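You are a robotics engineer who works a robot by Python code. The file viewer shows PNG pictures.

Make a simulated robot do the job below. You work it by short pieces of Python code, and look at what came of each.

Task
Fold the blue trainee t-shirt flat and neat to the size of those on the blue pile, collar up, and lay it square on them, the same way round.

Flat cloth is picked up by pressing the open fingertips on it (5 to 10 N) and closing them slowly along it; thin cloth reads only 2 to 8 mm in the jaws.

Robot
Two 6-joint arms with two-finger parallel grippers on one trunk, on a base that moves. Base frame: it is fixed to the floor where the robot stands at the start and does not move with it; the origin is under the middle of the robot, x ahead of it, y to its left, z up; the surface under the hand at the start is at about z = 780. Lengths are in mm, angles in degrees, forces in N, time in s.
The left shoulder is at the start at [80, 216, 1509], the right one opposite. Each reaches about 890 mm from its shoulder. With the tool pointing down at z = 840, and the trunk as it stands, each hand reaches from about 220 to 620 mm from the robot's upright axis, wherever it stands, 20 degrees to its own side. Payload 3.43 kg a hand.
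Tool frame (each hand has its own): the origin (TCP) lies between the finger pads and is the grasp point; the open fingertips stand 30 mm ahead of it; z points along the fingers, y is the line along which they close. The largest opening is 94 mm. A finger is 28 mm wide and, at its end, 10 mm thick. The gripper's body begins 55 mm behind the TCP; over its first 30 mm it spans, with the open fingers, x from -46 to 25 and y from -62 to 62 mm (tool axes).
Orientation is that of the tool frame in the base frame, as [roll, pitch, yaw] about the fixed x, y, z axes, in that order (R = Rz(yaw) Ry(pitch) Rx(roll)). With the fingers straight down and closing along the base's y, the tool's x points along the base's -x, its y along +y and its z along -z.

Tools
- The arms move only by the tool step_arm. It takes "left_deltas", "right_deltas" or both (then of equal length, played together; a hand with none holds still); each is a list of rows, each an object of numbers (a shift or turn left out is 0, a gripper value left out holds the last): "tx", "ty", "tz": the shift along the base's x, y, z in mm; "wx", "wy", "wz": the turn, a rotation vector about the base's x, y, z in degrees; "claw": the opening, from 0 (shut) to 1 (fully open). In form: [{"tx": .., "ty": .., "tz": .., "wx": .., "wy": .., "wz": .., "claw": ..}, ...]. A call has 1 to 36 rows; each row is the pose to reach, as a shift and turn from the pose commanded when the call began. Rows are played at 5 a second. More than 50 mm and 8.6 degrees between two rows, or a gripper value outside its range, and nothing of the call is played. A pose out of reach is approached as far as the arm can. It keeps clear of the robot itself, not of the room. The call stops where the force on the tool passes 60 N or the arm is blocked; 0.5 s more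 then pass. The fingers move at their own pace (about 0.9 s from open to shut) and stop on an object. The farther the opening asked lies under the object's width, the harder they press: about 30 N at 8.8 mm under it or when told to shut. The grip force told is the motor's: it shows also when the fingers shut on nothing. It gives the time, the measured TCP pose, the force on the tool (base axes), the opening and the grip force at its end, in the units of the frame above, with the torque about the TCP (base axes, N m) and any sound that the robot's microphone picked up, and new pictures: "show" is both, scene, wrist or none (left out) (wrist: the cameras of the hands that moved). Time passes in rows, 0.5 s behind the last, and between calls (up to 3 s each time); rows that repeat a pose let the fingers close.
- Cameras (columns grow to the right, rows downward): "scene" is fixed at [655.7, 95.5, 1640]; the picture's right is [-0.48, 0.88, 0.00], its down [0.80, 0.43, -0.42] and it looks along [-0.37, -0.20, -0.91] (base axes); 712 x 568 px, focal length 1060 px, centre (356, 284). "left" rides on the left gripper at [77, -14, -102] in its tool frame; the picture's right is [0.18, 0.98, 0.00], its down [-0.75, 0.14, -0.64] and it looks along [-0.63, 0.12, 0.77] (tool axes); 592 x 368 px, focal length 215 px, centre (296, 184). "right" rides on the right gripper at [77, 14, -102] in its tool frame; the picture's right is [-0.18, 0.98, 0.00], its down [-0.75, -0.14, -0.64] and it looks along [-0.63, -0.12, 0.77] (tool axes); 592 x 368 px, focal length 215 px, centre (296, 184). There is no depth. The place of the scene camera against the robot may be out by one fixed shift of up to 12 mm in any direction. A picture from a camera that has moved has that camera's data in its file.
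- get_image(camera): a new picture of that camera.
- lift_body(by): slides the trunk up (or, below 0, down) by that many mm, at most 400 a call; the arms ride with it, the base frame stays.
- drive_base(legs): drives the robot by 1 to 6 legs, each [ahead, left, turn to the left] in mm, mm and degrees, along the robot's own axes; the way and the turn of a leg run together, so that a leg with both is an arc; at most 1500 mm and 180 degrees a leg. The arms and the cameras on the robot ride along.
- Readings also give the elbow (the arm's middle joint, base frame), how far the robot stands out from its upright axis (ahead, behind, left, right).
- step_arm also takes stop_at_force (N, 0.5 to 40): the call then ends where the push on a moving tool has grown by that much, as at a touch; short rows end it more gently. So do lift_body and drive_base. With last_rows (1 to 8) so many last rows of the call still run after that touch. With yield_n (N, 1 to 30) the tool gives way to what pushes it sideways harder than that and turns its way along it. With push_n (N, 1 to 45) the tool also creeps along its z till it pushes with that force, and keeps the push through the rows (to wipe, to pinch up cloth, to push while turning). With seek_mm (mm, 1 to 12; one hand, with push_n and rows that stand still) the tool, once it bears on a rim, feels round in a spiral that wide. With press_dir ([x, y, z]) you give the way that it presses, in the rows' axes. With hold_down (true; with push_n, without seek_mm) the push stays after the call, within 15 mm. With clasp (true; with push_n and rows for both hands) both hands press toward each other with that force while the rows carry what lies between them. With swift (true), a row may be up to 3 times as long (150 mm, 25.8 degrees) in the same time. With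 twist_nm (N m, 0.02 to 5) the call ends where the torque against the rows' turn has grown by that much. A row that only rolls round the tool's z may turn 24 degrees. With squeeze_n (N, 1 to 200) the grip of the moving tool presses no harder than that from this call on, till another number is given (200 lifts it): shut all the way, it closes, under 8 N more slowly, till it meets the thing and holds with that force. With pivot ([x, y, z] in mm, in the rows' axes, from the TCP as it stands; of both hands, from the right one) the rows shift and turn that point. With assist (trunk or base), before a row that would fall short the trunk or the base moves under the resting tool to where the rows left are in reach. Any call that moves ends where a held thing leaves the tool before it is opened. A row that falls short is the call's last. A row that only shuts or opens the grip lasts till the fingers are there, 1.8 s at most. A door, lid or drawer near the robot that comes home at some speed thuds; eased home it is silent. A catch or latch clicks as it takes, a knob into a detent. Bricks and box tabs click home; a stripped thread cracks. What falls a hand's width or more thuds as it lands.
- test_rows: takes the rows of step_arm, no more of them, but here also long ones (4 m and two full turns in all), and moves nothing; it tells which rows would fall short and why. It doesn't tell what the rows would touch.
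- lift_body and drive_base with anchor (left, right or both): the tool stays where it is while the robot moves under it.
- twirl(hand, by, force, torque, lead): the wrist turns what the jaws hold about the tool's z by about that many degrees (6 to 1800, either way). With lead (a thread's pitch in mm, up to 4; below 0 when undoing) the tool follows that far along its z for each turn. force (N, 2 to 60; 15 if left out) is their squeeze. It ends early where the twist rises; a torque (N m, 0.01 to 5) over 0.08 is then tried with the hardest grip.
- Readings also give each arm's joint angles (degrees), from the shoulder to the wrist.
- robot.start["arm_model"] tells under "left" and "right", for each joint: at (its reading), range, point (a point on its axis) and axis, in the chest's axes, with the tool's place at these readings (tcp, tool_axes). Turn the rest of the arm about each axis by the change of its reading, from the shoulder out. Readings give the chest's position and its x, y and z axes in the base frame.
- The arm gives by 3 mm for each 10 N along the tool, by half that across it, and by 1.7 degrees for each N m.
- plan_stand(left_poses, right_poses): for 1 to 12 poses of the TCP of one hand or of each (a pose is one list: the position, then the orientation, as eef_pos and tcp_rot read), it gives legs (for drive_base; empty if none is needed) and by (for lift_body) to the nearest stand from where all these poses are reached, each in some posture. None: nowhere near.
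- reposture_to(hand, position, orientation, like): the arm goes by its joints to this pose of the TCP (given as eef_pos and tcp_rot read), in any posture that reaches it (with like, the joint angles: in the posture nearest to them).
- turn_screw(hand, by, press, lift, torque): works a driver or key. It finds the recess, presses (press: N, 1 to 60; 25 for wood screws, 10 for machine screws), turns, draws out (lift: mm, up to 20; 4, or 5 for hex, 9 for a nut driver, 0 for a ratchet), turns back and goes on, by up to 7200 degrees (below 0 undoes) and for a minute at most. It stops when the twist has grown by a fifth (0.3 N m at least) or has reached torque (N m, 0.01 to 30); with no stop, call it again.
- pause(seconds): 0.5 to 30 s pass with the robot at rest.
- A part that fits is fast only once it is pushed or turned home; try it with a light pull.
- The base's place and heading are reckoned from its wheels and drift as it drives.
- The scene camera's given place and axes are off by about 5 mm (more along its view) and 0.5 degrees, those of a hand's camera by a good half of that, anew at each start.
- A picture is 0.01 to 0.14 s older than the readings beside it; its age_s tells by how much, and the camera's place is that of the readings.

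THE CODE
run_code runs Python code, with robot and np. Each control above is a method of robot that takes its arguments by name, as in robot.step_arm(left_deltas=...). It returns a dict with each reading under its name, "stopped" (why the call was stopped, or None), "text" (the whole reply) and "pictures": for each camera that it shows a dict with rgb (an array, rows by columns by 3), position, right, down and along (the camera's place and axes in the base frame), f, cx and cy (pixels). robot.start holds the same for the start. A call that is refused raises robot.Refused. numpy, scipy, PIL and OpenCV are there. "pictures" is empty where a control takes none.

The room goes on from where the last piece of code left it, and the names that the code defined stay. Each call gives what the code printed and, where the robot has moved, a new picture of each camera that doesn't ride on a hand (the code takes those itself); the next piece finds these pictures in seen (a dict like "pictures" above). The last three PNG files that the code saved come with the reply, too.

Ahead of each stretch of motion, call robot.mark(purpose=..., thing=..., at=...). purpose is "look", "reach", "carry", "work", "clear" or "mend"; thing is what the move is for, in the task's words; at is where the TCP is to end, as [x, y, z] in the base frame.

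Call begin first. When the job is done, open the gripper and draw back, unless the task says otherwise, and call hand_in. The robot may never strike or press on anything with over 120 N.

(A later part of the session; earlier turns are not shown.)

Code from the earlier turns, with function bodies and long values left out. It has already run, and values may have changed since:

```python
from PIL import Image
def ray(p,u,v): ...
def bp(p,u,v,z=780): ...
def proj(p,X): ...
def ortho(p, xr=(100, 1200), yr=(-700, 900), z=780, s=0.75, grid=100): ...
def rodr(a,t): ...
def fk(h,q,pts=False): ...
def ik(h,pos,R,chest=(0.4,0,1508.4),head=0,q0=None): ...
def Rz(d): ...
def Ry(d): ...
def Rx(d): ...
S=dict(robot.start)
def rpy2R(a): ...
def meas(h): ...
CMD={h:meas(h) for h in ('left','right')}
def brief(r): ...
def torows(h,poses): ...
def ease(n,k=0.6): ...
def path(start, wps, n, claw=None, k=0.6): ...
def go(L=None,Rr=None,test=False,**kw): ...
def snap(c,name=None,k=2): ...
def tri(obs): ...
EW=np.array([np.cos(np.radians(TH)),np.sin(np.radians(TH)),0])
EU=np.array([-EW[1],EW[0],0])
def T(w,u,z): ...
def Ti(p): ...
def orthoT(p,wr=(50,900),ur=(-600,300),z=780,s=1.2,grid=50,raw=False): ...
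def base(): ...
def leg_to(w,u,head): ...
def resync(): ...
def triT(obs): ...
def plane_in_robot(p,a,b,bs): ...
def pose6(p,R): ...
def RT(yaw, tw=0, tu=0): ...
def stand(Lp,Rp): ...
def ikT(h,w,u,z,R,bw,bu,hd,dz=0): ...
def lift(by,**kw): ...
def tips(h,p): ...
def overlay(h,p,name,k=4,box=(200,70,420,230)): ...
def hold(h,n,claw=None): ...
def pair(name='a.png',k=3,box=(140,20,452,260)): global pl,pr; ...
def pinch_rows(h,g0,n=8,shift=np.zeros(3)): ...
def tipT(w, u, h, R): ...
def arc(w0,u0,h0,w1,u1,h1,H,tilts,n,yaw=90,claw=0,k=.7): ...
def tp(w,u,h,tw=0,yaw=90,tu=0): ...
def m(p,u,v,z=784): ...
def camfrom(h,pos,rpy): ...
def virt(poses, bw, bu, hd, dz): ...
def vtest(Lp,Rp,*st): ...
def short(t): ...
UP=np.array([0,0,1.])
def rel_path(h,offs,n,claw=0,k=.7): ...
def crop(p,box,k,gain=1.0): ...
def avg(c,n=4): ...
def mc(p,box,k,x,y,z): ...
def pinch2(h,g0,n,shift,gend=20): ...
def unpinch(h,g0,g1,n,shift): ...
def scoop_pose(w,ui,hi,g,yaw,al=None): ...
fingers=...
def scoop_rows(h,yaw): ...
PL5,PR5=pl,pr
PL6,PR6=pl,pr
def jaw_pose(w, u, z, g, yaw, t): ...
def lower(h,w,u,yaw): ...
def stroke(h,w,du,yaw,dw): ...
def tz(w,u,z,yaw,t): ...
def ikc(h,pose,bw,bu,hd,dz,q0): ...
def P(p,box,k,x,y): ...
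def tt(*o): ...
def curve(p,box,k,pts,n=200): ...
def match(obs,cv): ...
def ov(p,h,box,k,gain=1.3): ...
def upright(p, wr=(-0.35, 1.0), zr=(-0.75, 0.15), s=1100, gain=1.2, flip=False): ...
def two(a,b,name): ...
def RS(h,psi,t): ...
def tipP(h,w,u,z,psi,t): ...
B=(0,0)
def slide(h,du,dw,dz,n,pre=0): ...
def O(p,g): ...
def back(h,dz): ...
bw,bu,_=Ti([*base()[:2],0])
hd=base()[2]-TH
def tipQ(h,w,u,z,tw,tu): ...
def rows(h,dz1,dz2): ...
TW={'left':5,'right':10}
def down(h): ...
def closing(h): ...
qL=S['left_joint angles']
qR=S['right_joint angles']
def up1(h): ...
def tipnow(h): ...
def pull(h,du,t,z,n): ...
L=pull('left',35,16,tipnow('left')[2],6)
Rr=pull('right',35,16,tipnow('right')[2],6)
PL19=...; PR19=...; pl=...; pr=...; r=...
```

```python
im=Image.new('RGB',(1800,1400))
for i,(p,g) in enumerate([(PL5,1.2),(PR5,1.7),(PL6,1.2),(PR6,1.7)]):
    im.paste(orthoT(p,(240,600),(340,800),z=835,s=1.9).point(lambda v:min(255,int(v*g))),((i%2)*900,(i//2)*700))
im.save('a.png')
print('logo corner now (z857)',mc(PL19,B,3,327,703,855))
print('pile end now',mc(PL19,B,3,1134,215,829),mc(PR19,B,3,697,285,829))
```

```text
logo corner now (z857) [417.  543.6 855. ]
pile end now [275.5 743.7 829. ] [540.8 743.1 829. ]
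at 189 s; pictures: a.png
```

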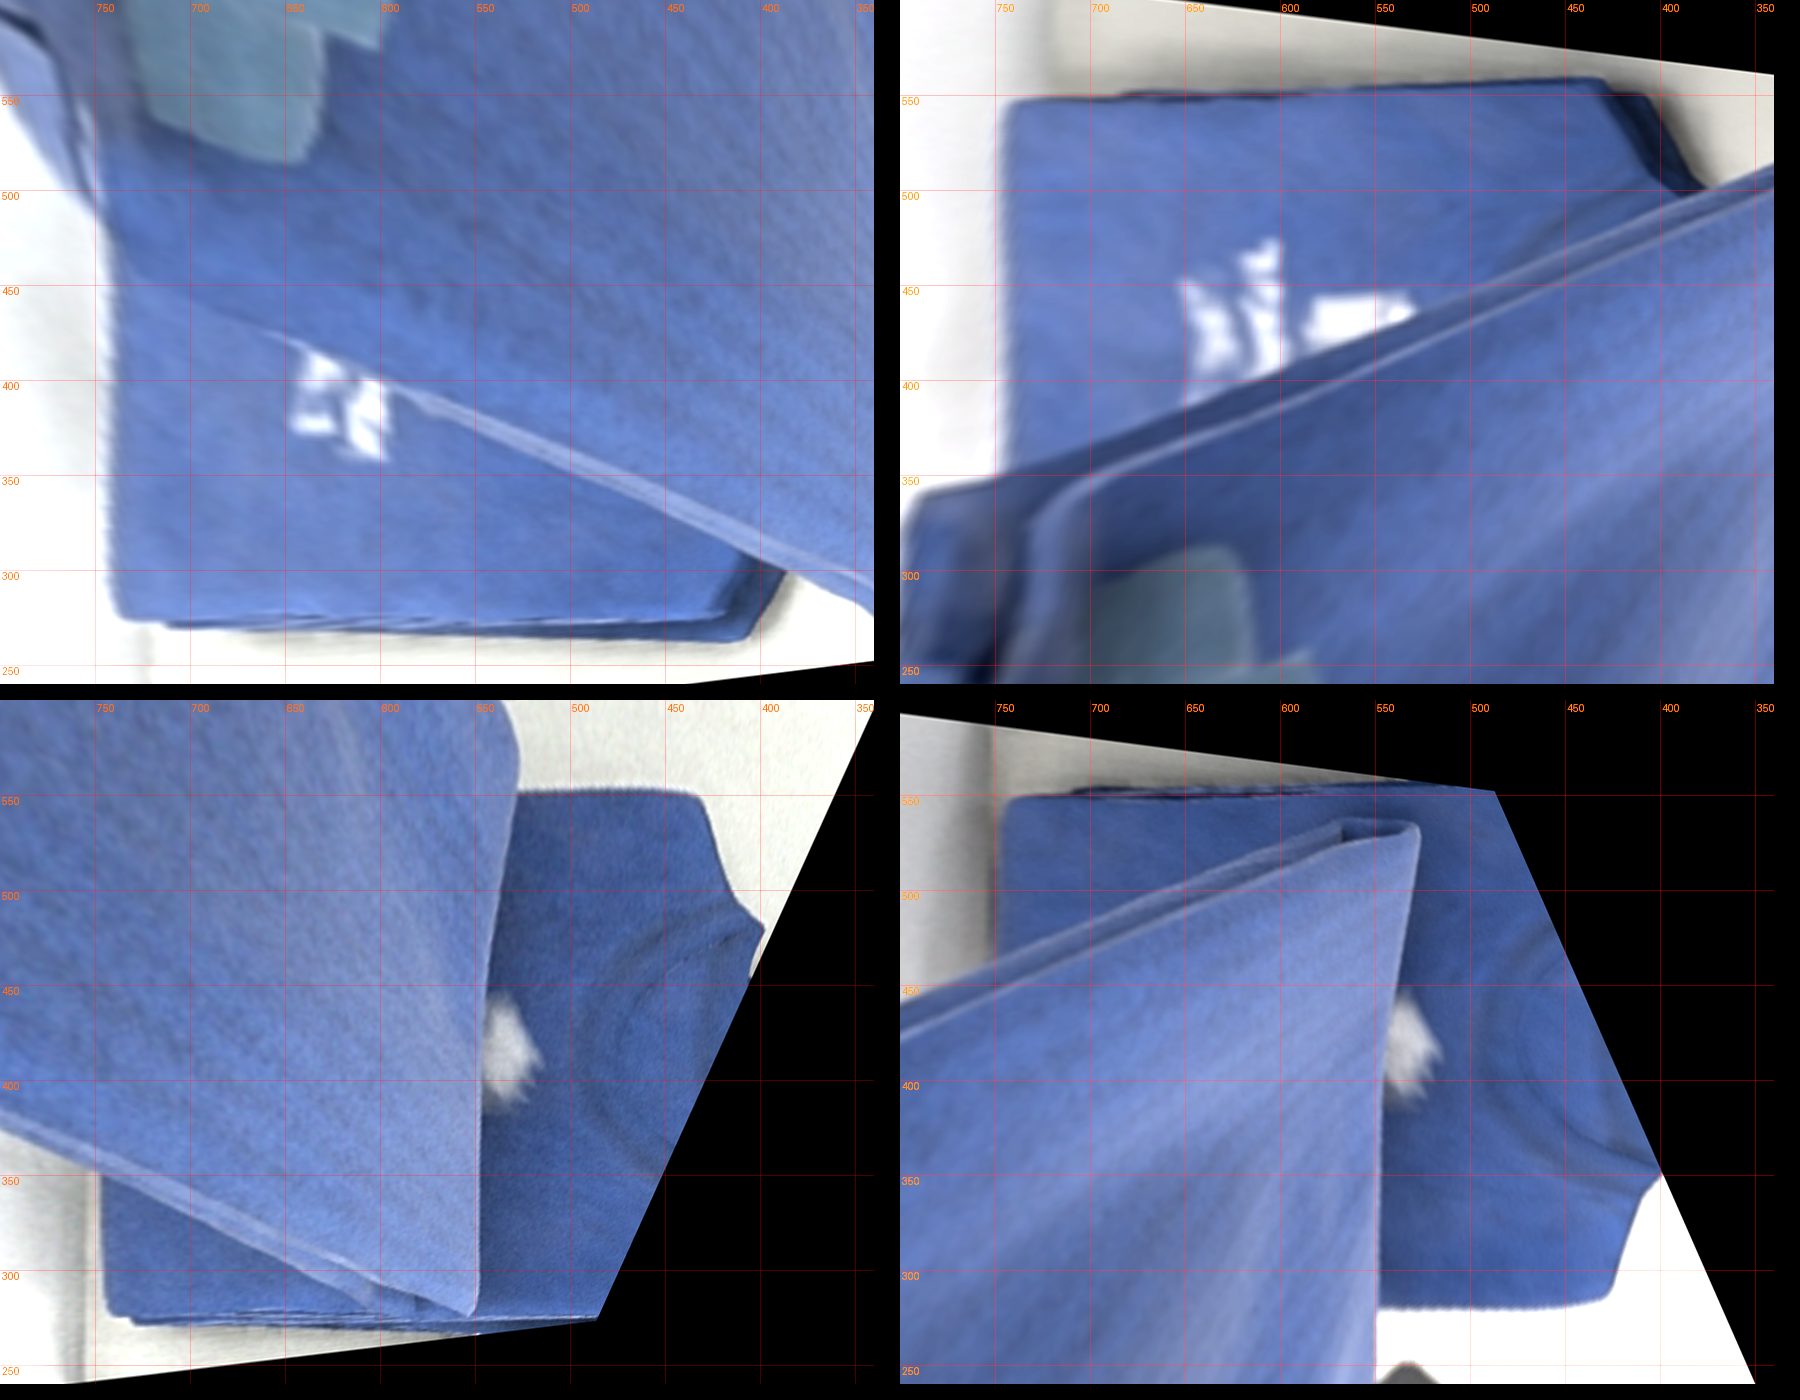

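```python
L=pull('left',46,32,tipnow('left')[2]-2,7); Rr=pull('right',53,32,tipnow('right')[2]-3,7)
r=go(L,Rr,test=True)
if 'every row' in r['text']:
    r=go(L,Rr)
    print(fingers('left'),fingers('right'))
    pl=avg('left');pr=avg('right'); PL20,PR20=pl,pr
    two(crop(pl,(0,0,592,260),3,1.1),crop(pr,(0,0,592,260),3,1.6),'b.png')
    two(O(PL20,1.2),O(PR20,1.7),'a.png')
```

```text
every row is in reach
t 191.4 stopped: None | base [-73.9, 55.3, 73.2] chest [-72.3, 57.0, 1179.5]
  left [210.4, 753.1, 884.4] [148.3, 5.1, -170.8] F [-1.6, 0.0, -2.7] w 6.2 gf 21.7 elb [-17.1, 424.0, 1024.0] q [-29.2, 58.9, 0.0, 43.9, -23.3, -80.6, -33.8]
  right [385.9, 787.6, 883.0] [-148.4, -10.1, 9.0] F [1.0, -1.3, 2.8] w 2.2 gf 7.4 elb [266.0, 378.0, 1017.0] q [2.5, 57.6, 0.0, 45.9, 7.2, -71.2, -121.7]
  extra {"left joints allow a turn about the tool's z of": [130.0, -200.0], "right joints allow a turn about the tool's z of": [290.0, -50.0], 'stops so far': 1}
(array([324.2, 725.8, 857.4]), array([323.5, 737. , 864.3])) (array([505.1, 735. , 857.3]), array([504.2, 742.8, 862. ]))
at 192 s; pictures: scene, b.png, a.png
```

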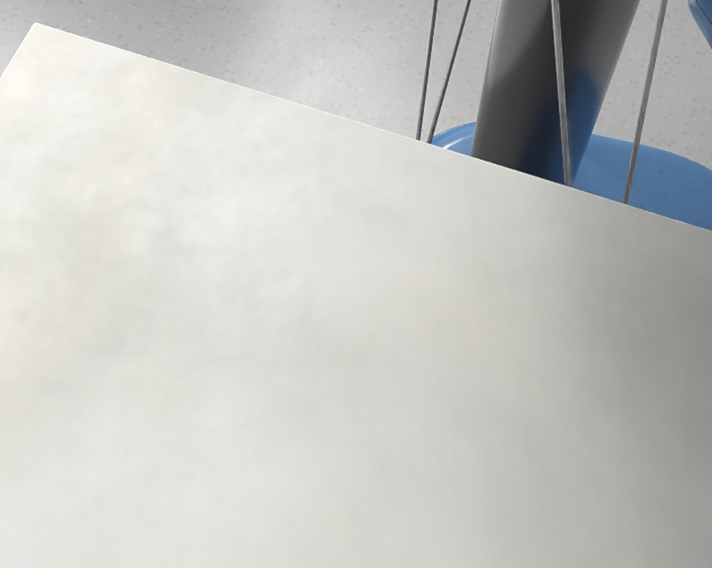

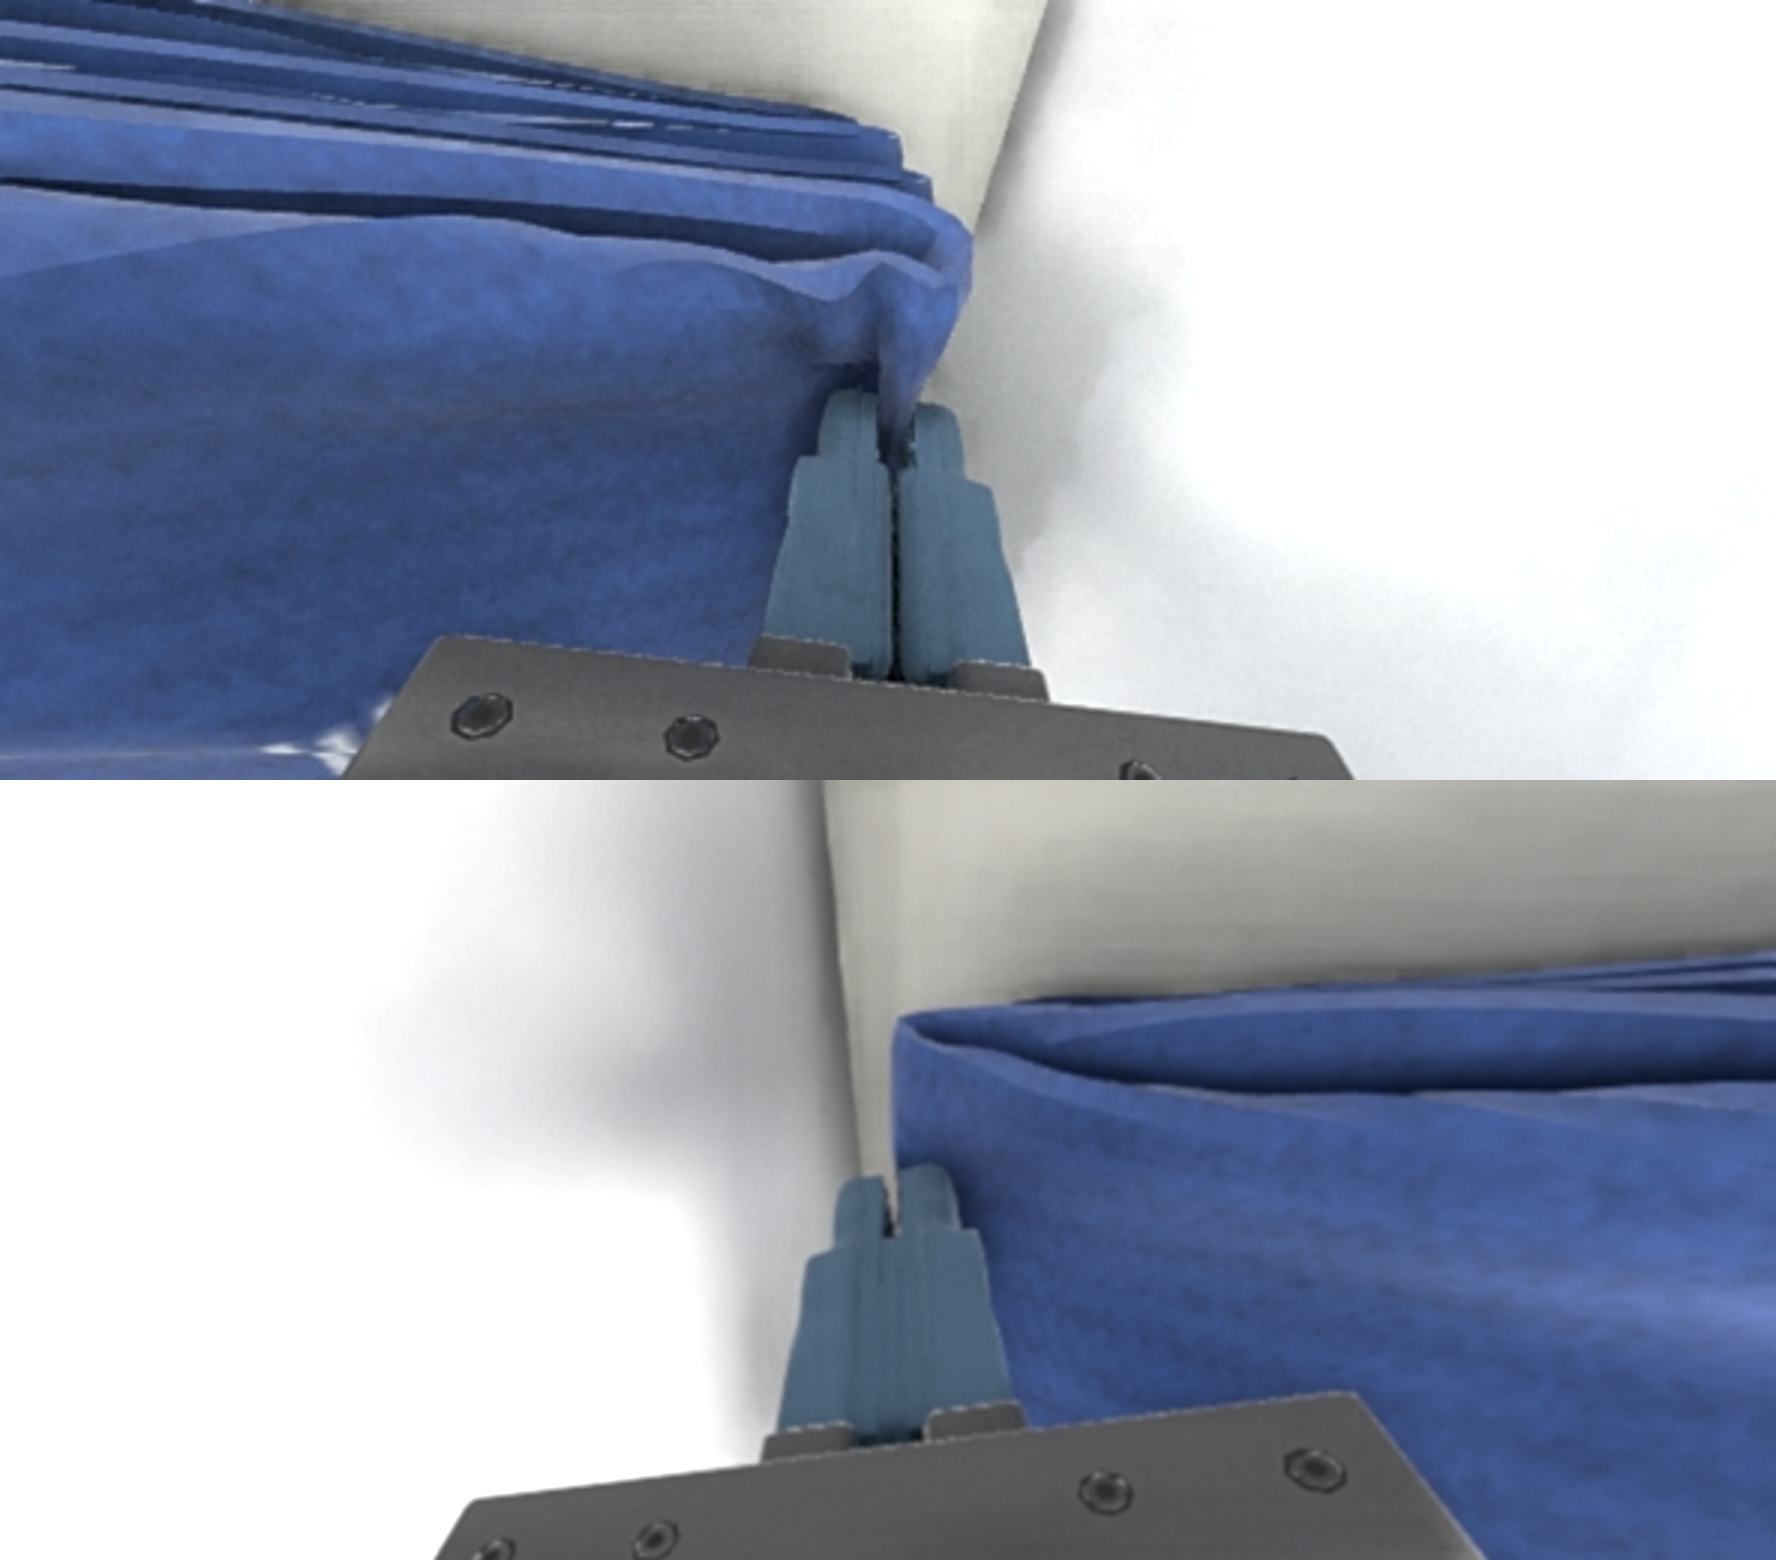

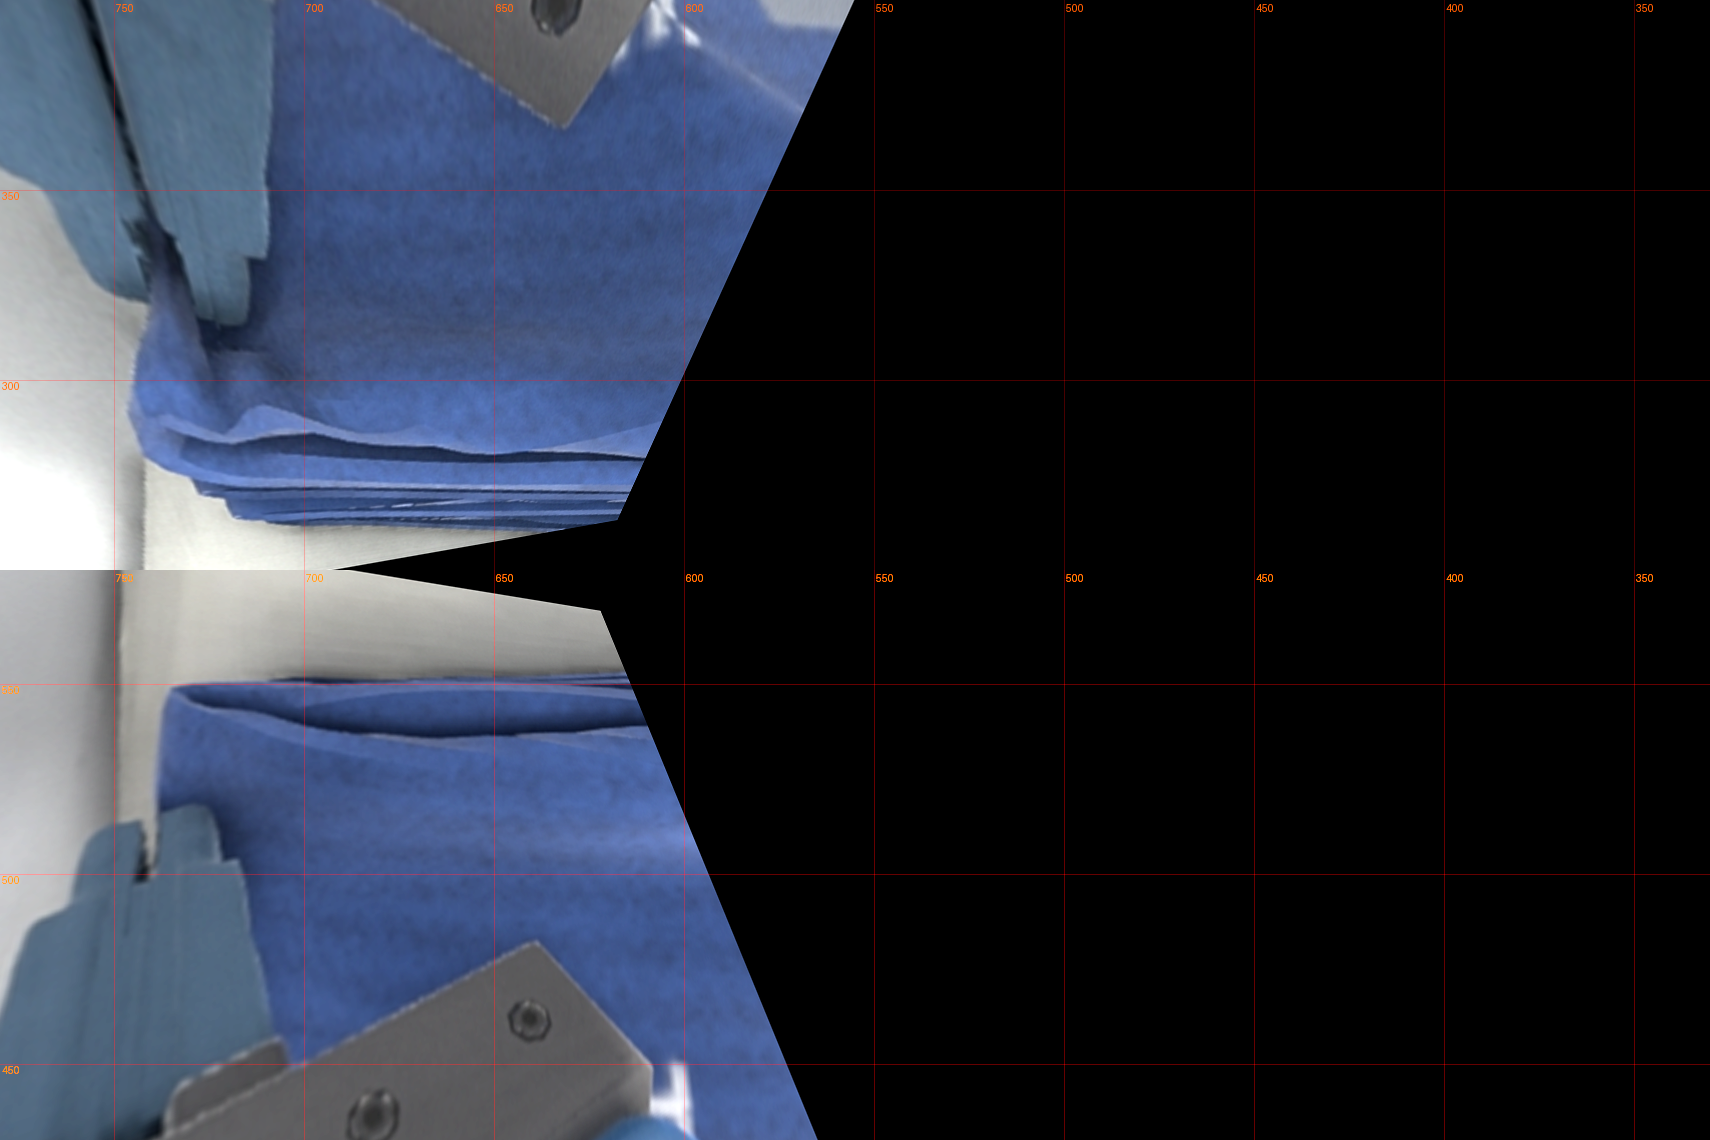

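```python
two(crop(PL20,(0,120,300,368),5,1.3),crop(PL19,(0,120,300,250),5,1.3),'a.png')
crop(PR20,(292,100,592,368),5,1.9).save('b.png')
print(Ti(PL20['position']),Ti(PR20['position']))
```

```text
[239.1 645.2 956.1] [563.1 654.  974.9]
at 192 s; pictures: a.png, b.png
```

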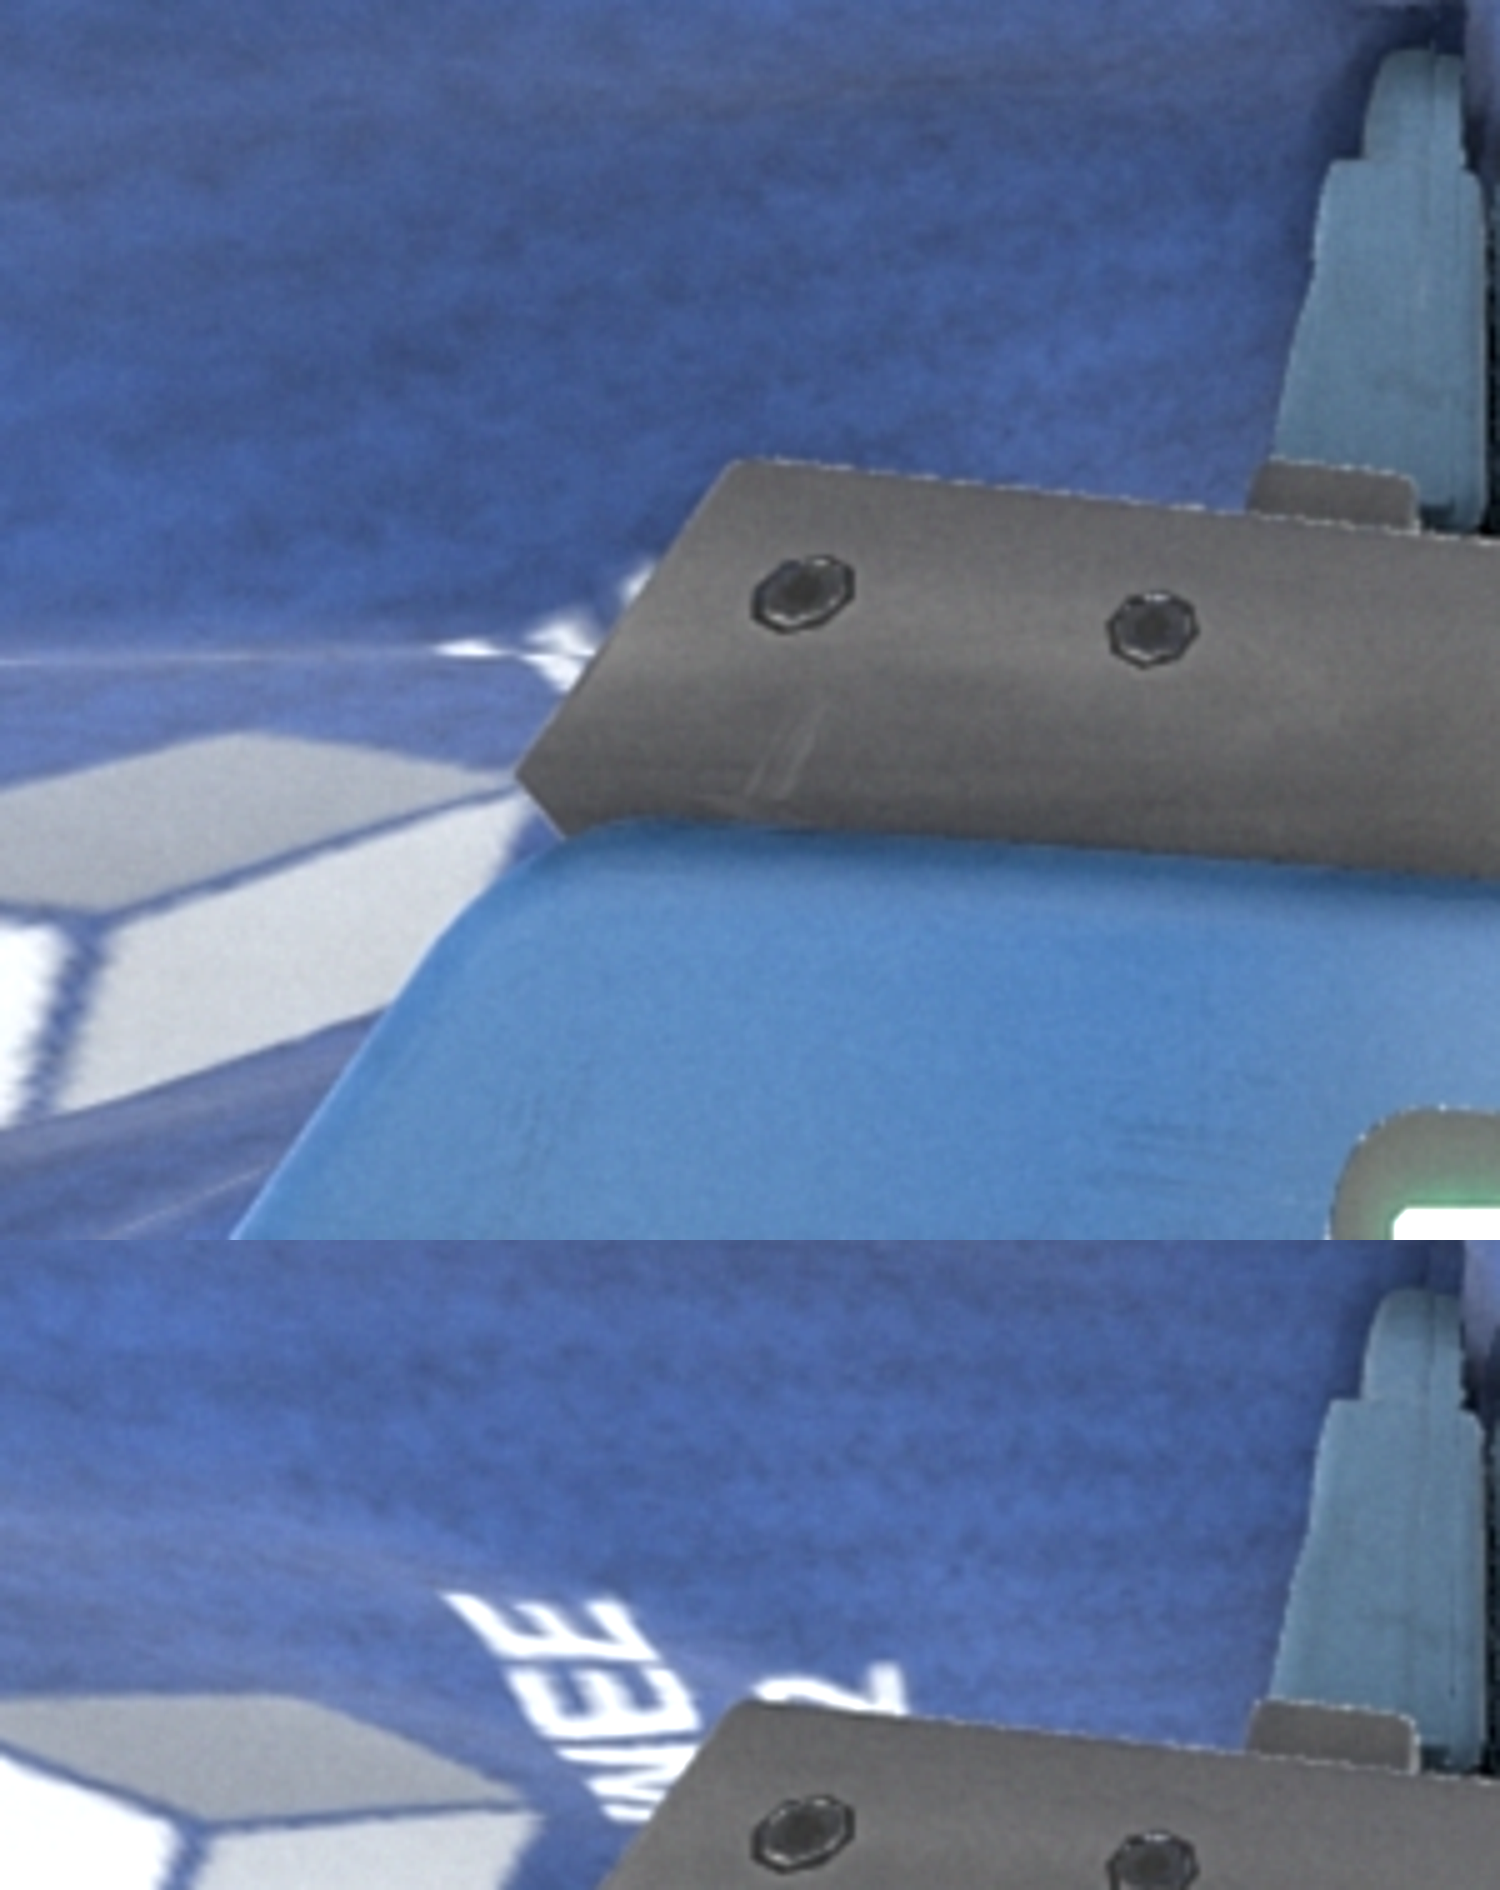

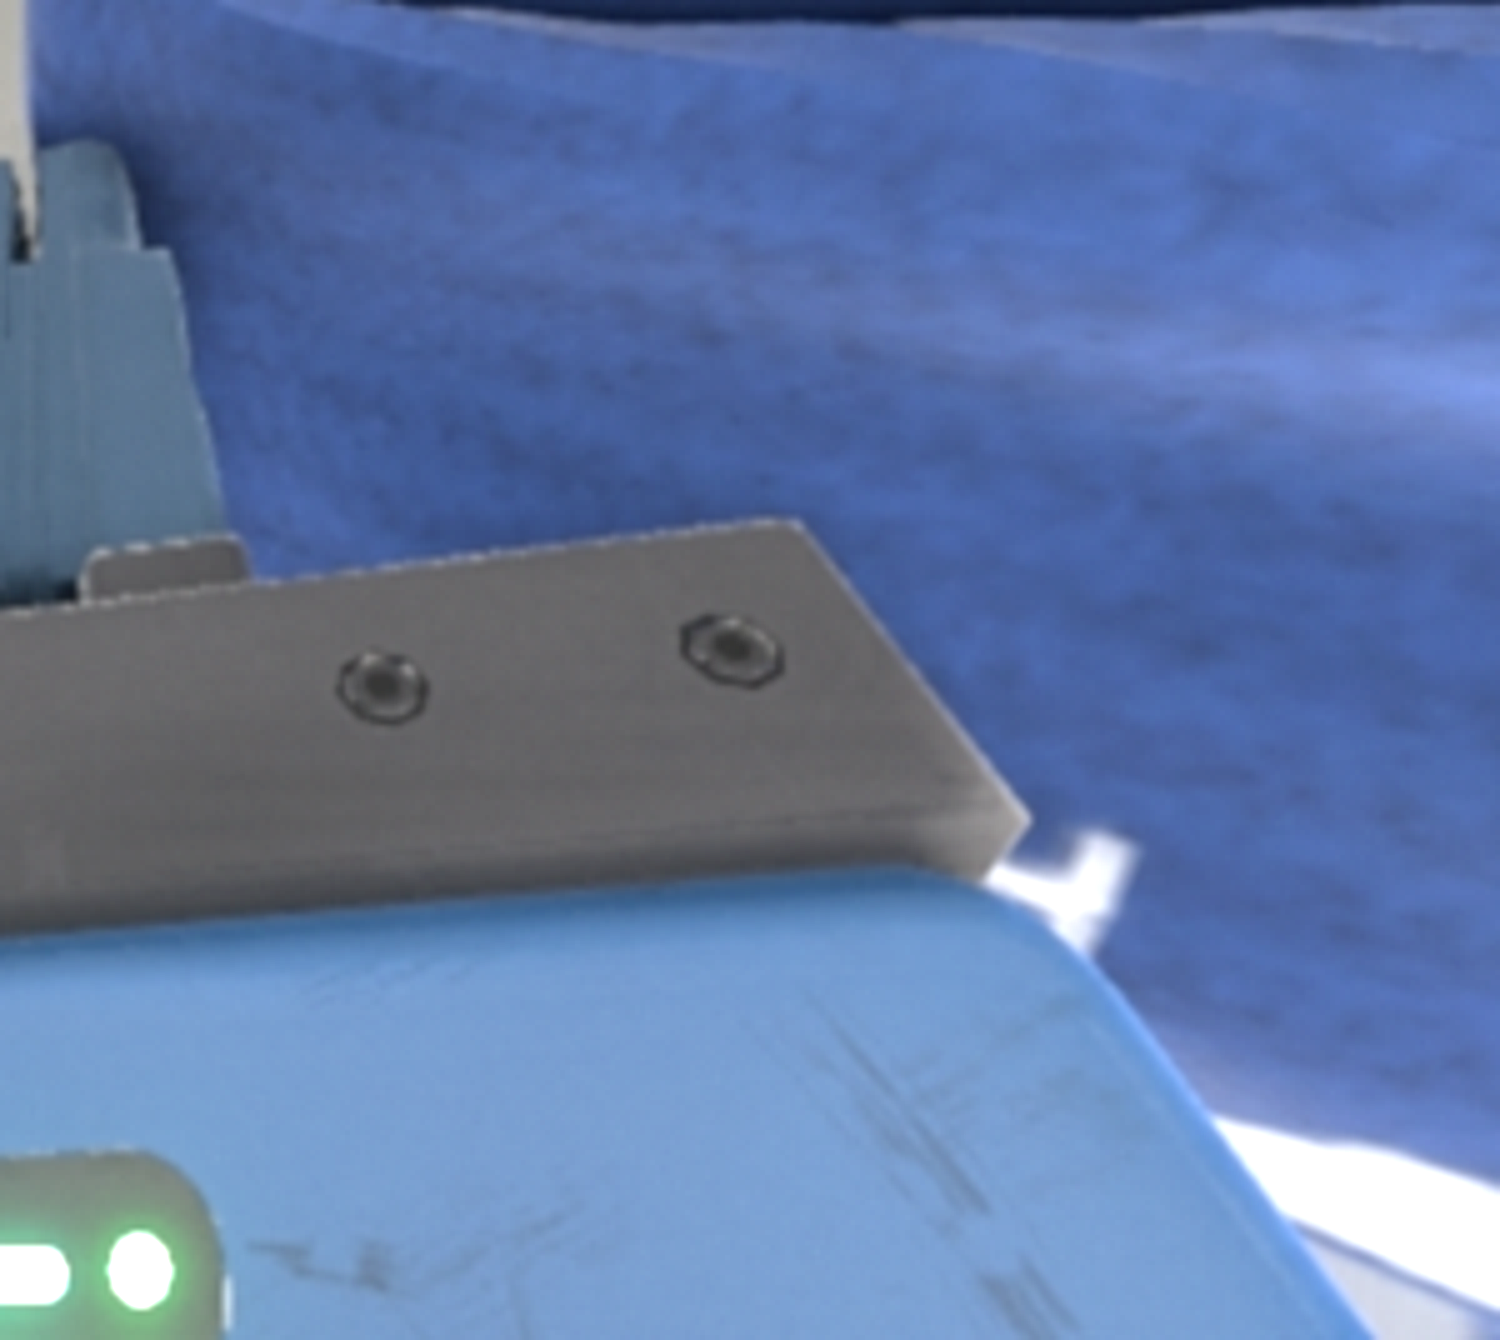

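```python
print('logo corner',mc(PL20,(0,120),5,520,780,858))
def fin(h,du):
    rows=pull(h,du,37,tipnow(h)[2]-1,4)
    p,R,_=rows[-1]; c=R[:,1]*np.sign(R[:,1]@EU)
    rows+=[(p,R,0.0),(p+c*3,R,16/94),(p+c*7,R,24/94),(p+c*9+UP*2,R,24/94),(p+c*9+EU*3+UP*8,R,24/94),(p+c*9+EU*3+UP*18,R,24/94)]
    return rows
L=fin('left',12); Rr=fin('right',15)
r=go(L,Rr,test=True)
if 'every row' in r['text']:
    r=go(L,Rr)
    print(fingers('left'),fingers('right'))
    pl=avg('left');pr=avg('right'); PL21,PR21=pl,pr
    two(crop(pl,(0,0,592,300),3,1.1),crop(pr,(0,0,592,300),3,1.6),'b.png')
```

```text
logo corner [409. 598. 858.]
every row is in reach
t 194.0 stopped: None | base [-73.9, 55.2, 73.2] chest [-72.3, 57.1, 1179.5]
  left [206.3, 773.0, 904.7] [143.5, 5.3, -171.0] F [-1.5, 1.6, -0.7] w 24.0 gf 0.0 elb [-17.0, 428.0, 1030.0] q [-28.7, 59.9, 0.0, 43.7, -26.9, -78.1, -33.9]
  right [381.9, 810.4, 903.1] [-143.3, -10.2, 9.0] F [1.2, -0.4, 3.5] w 24.2 gf 0.1 elb [267.0, 385.0, 1032.0] q [2.3, 60.3, 0.0, 42.4, 10.0, -66.0, -122.8]
  extra {"left joints allow a turn about the tool's z of": [130.0, -200.0], "right joints allow a turn about the tool's z of": [290.0, -50.0], 'stops so far': 1}
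  (cmd reset to measured) right
(array([323.7, 741.1, 873.6]), array([321.9, 766. , 891.9])) (array([505.6, 751.6, 872.3]), array([502.2, 776.6, 890.7]))
at 194 s; pictures: scene, b.png
```

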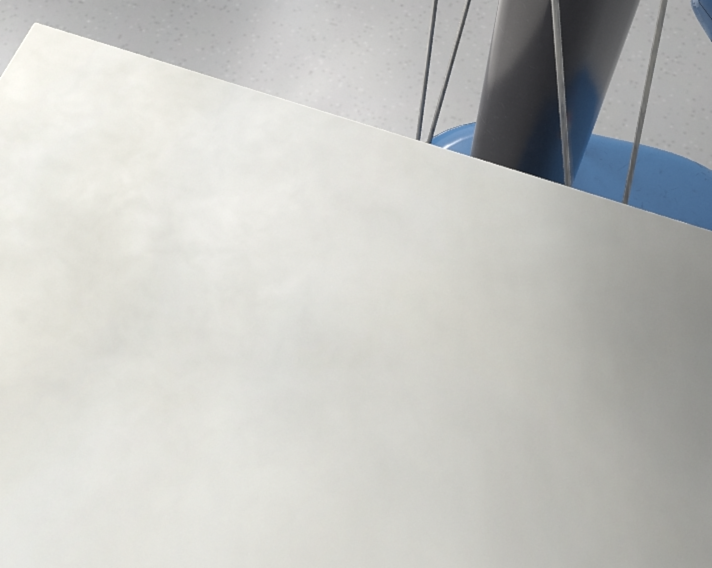

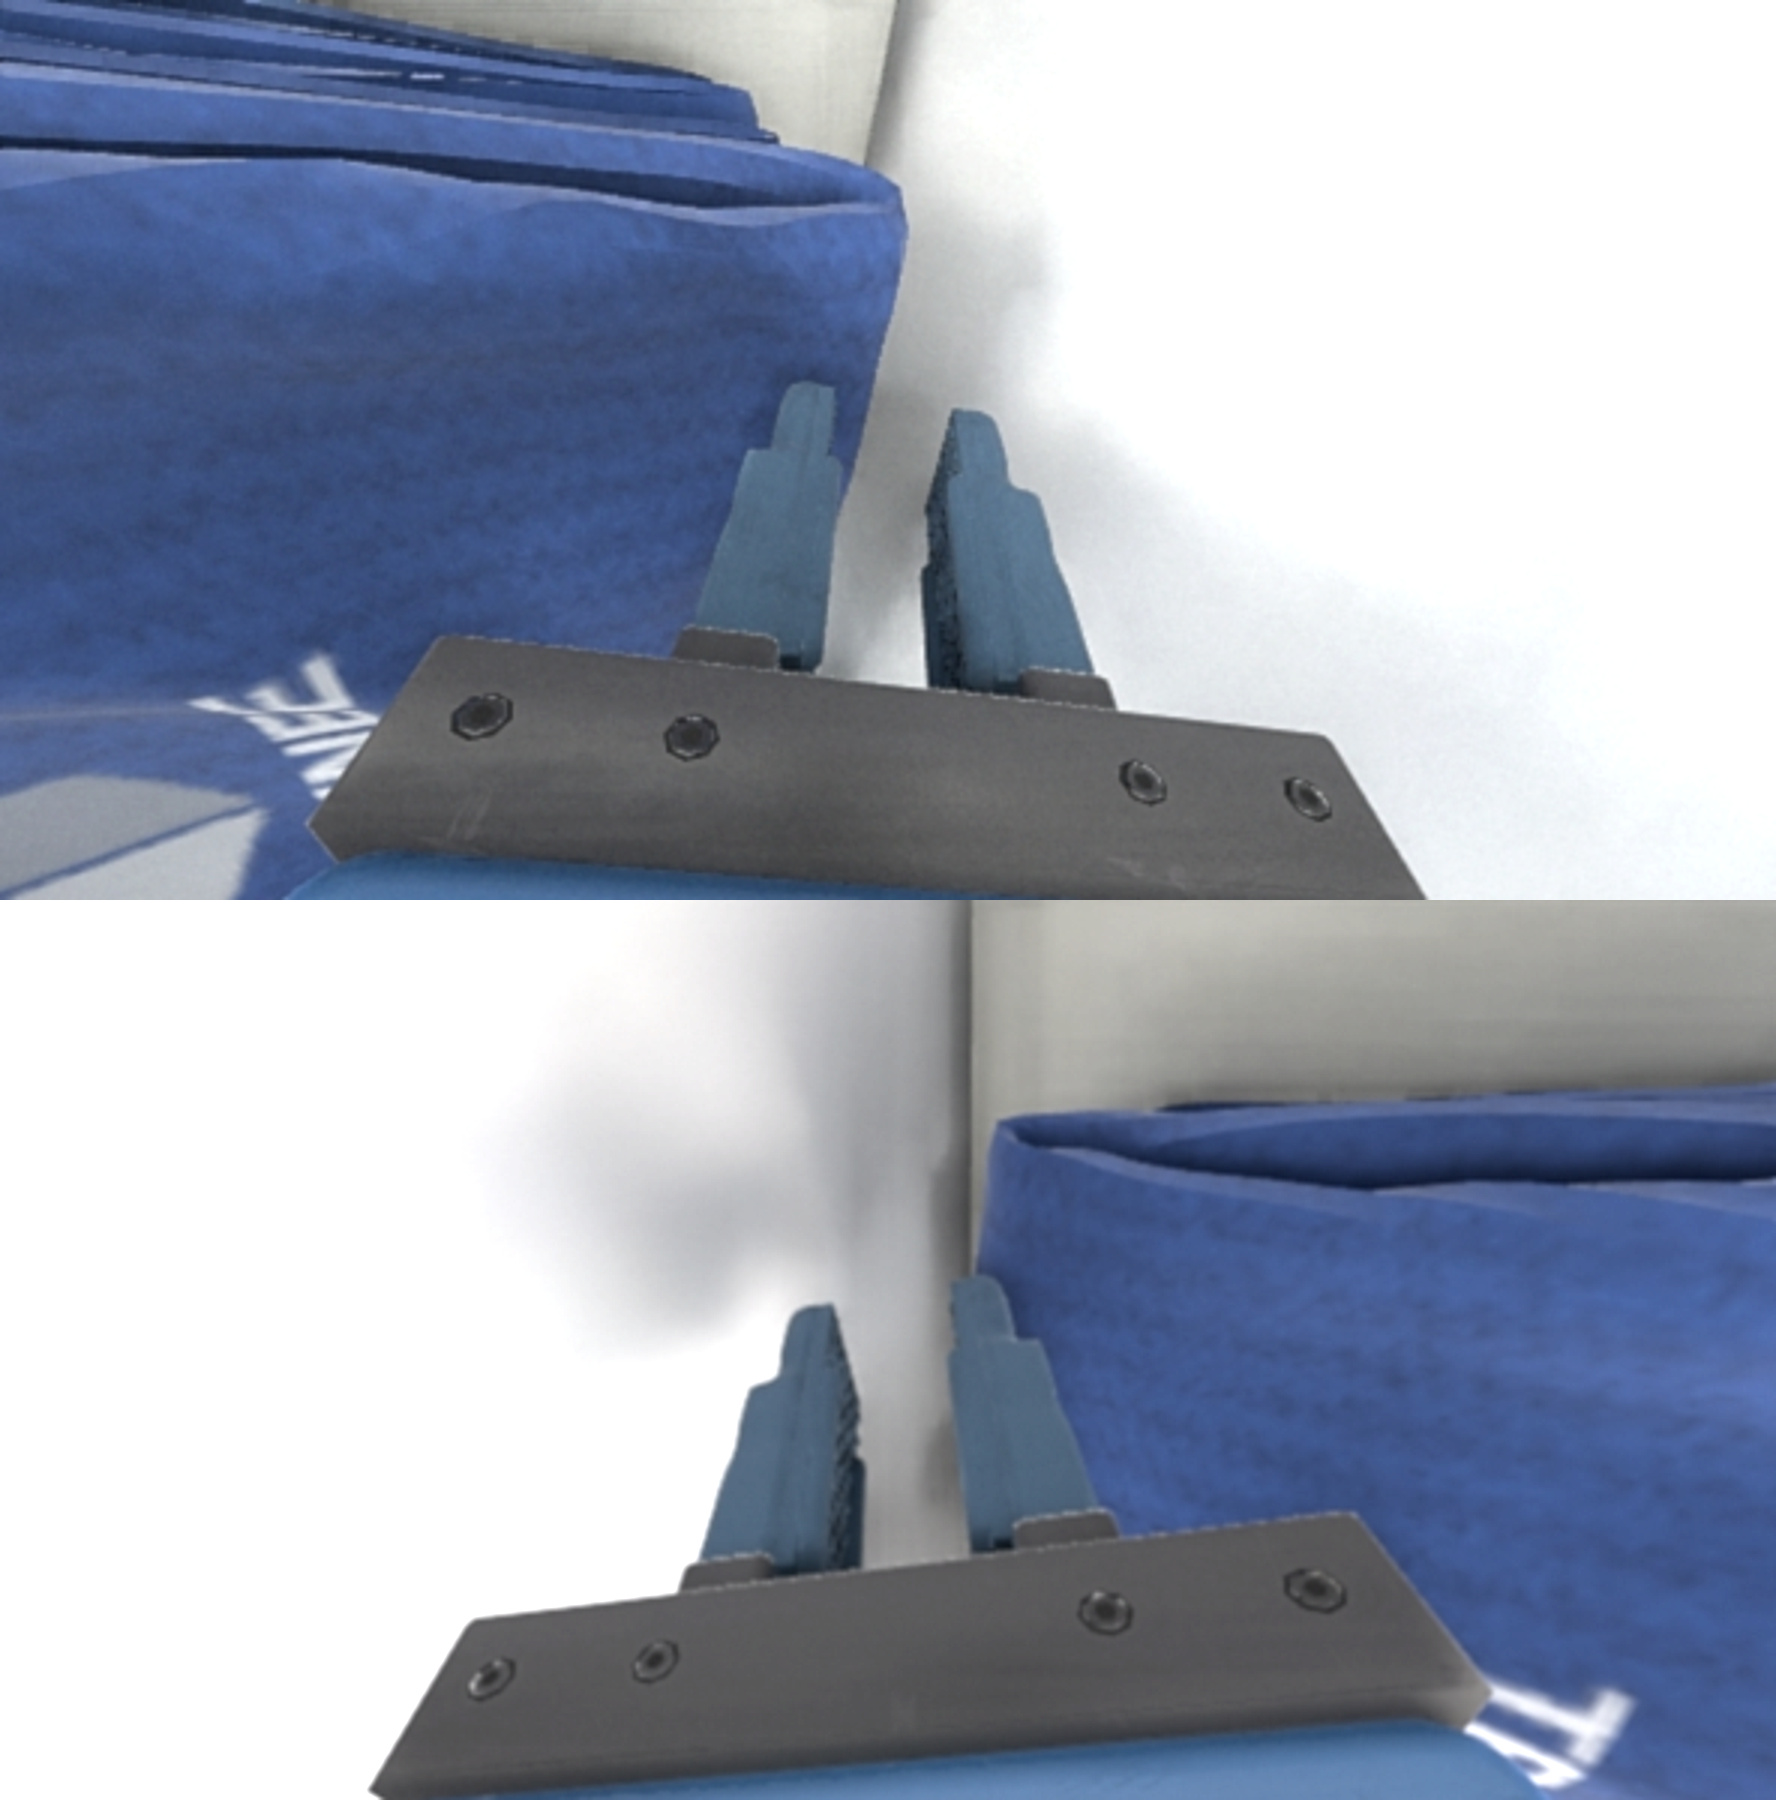

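```python
robot.mark(purpose='mend',thing='blue trainee t-shirt, shoulders, to draw the upper half flat',at=[float(x) for x in T(320,490,950)])
lift(130)
L=path(CMD['left'],[tipQ('left',320,620,975,2,22),tipQ('left',320,500,935,0,10)],10,claw=30/94)
Rr=path(CMD['right'],[tipQ('right',508,620,975,4,22),tipQ('right',508,500,935,0,10)],10,claw=30/94)
r=go(L,Rr,test=True)
PL22,PR22=avg('left'),avg('right')
if 'every row' in r['text']:
    go(L,Rr)
    pl=avg('left');pr=avg('right'); PL23,PR23=pl,pr
    two(crop(pl,(0,0,592,260),3,1.1),crop(pr,(0,0,592,260),3,1.6),'b.png')
    im=Image.new('RGB',(1800,690))
    im.paste(orthoT(pl,(230,600),(320,800),z=850,s=1.85),(0,0)); im.paste(orthoT(pr,(230,600),(320,800),z=850,s=1.85).point(lambda v:min(255,int(v*1.5))),(900,0)); im.save('a.png')
two(crop(PL22,(0,0,592,300),3,1.1),crop(PR22,(0,0,592,300),3,1.6),'c.png')
```

```text
t 196.2 stopped: None | base [-73.9, 55.2, 73.2] chest [-72.1, 57.9, 1308.2]
  left [206.4, 774.3, 1033.5] [143.5, 5.3, -171.0] F [-0.3, 0.9, -1.0] w 24.0 gf 0.0 elb [-17.0, 429.0, 1160.0] q [-28.7, 60.1, 0.0, 43.4, -26.9, -78.0, -33.9]
  right [381.7, 811.2, 1031.8] [-143.4, -10.1, 9.0] F [1.0, 0.8, 2.6] w 24.2 gf 0.0 elb [267.0, 385.0, 1161.0] q [2.2, 60.3, 0.0, 42.3, 10.0, -66.1, -122.7]
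  extra {'stops so far': 1}
every row is in reach
t 198.8 stopped: None | base [-73.9, 55.3, 73.2] chest [-72.3, 57.5, 1308.3]
  left [241.8, 536.6, 966.1] [169.8, -0.3, -170.6] F [-2.6, 0.4, -0.9] w 29.9 gf 0.1 elb [-14.0, 342.0, 1077.0] q [-41.9, 44.8, 0.0, 68.3, -10.2, -109.3, -25.4]
  right [427.2, 565.2, 965.7] [-169.8, -0.4, 9.1] F [0.0, -0.4, 1.0] w 30.1 gf 0.1 elb [282.0, 279.0, 1037.0] q [13.9, 35.9, 0.0, 85.0, 6.8, -112.6, -126.9]
  extra {"left joints allow a turn about the tool's z of": [140.0, -190.0], "right joints allow a turn about the tool's z of": [300.0, -40.0], 'stops so far': 1}
at 199 s; pictures: scene, b.png, a.png, c.png
```

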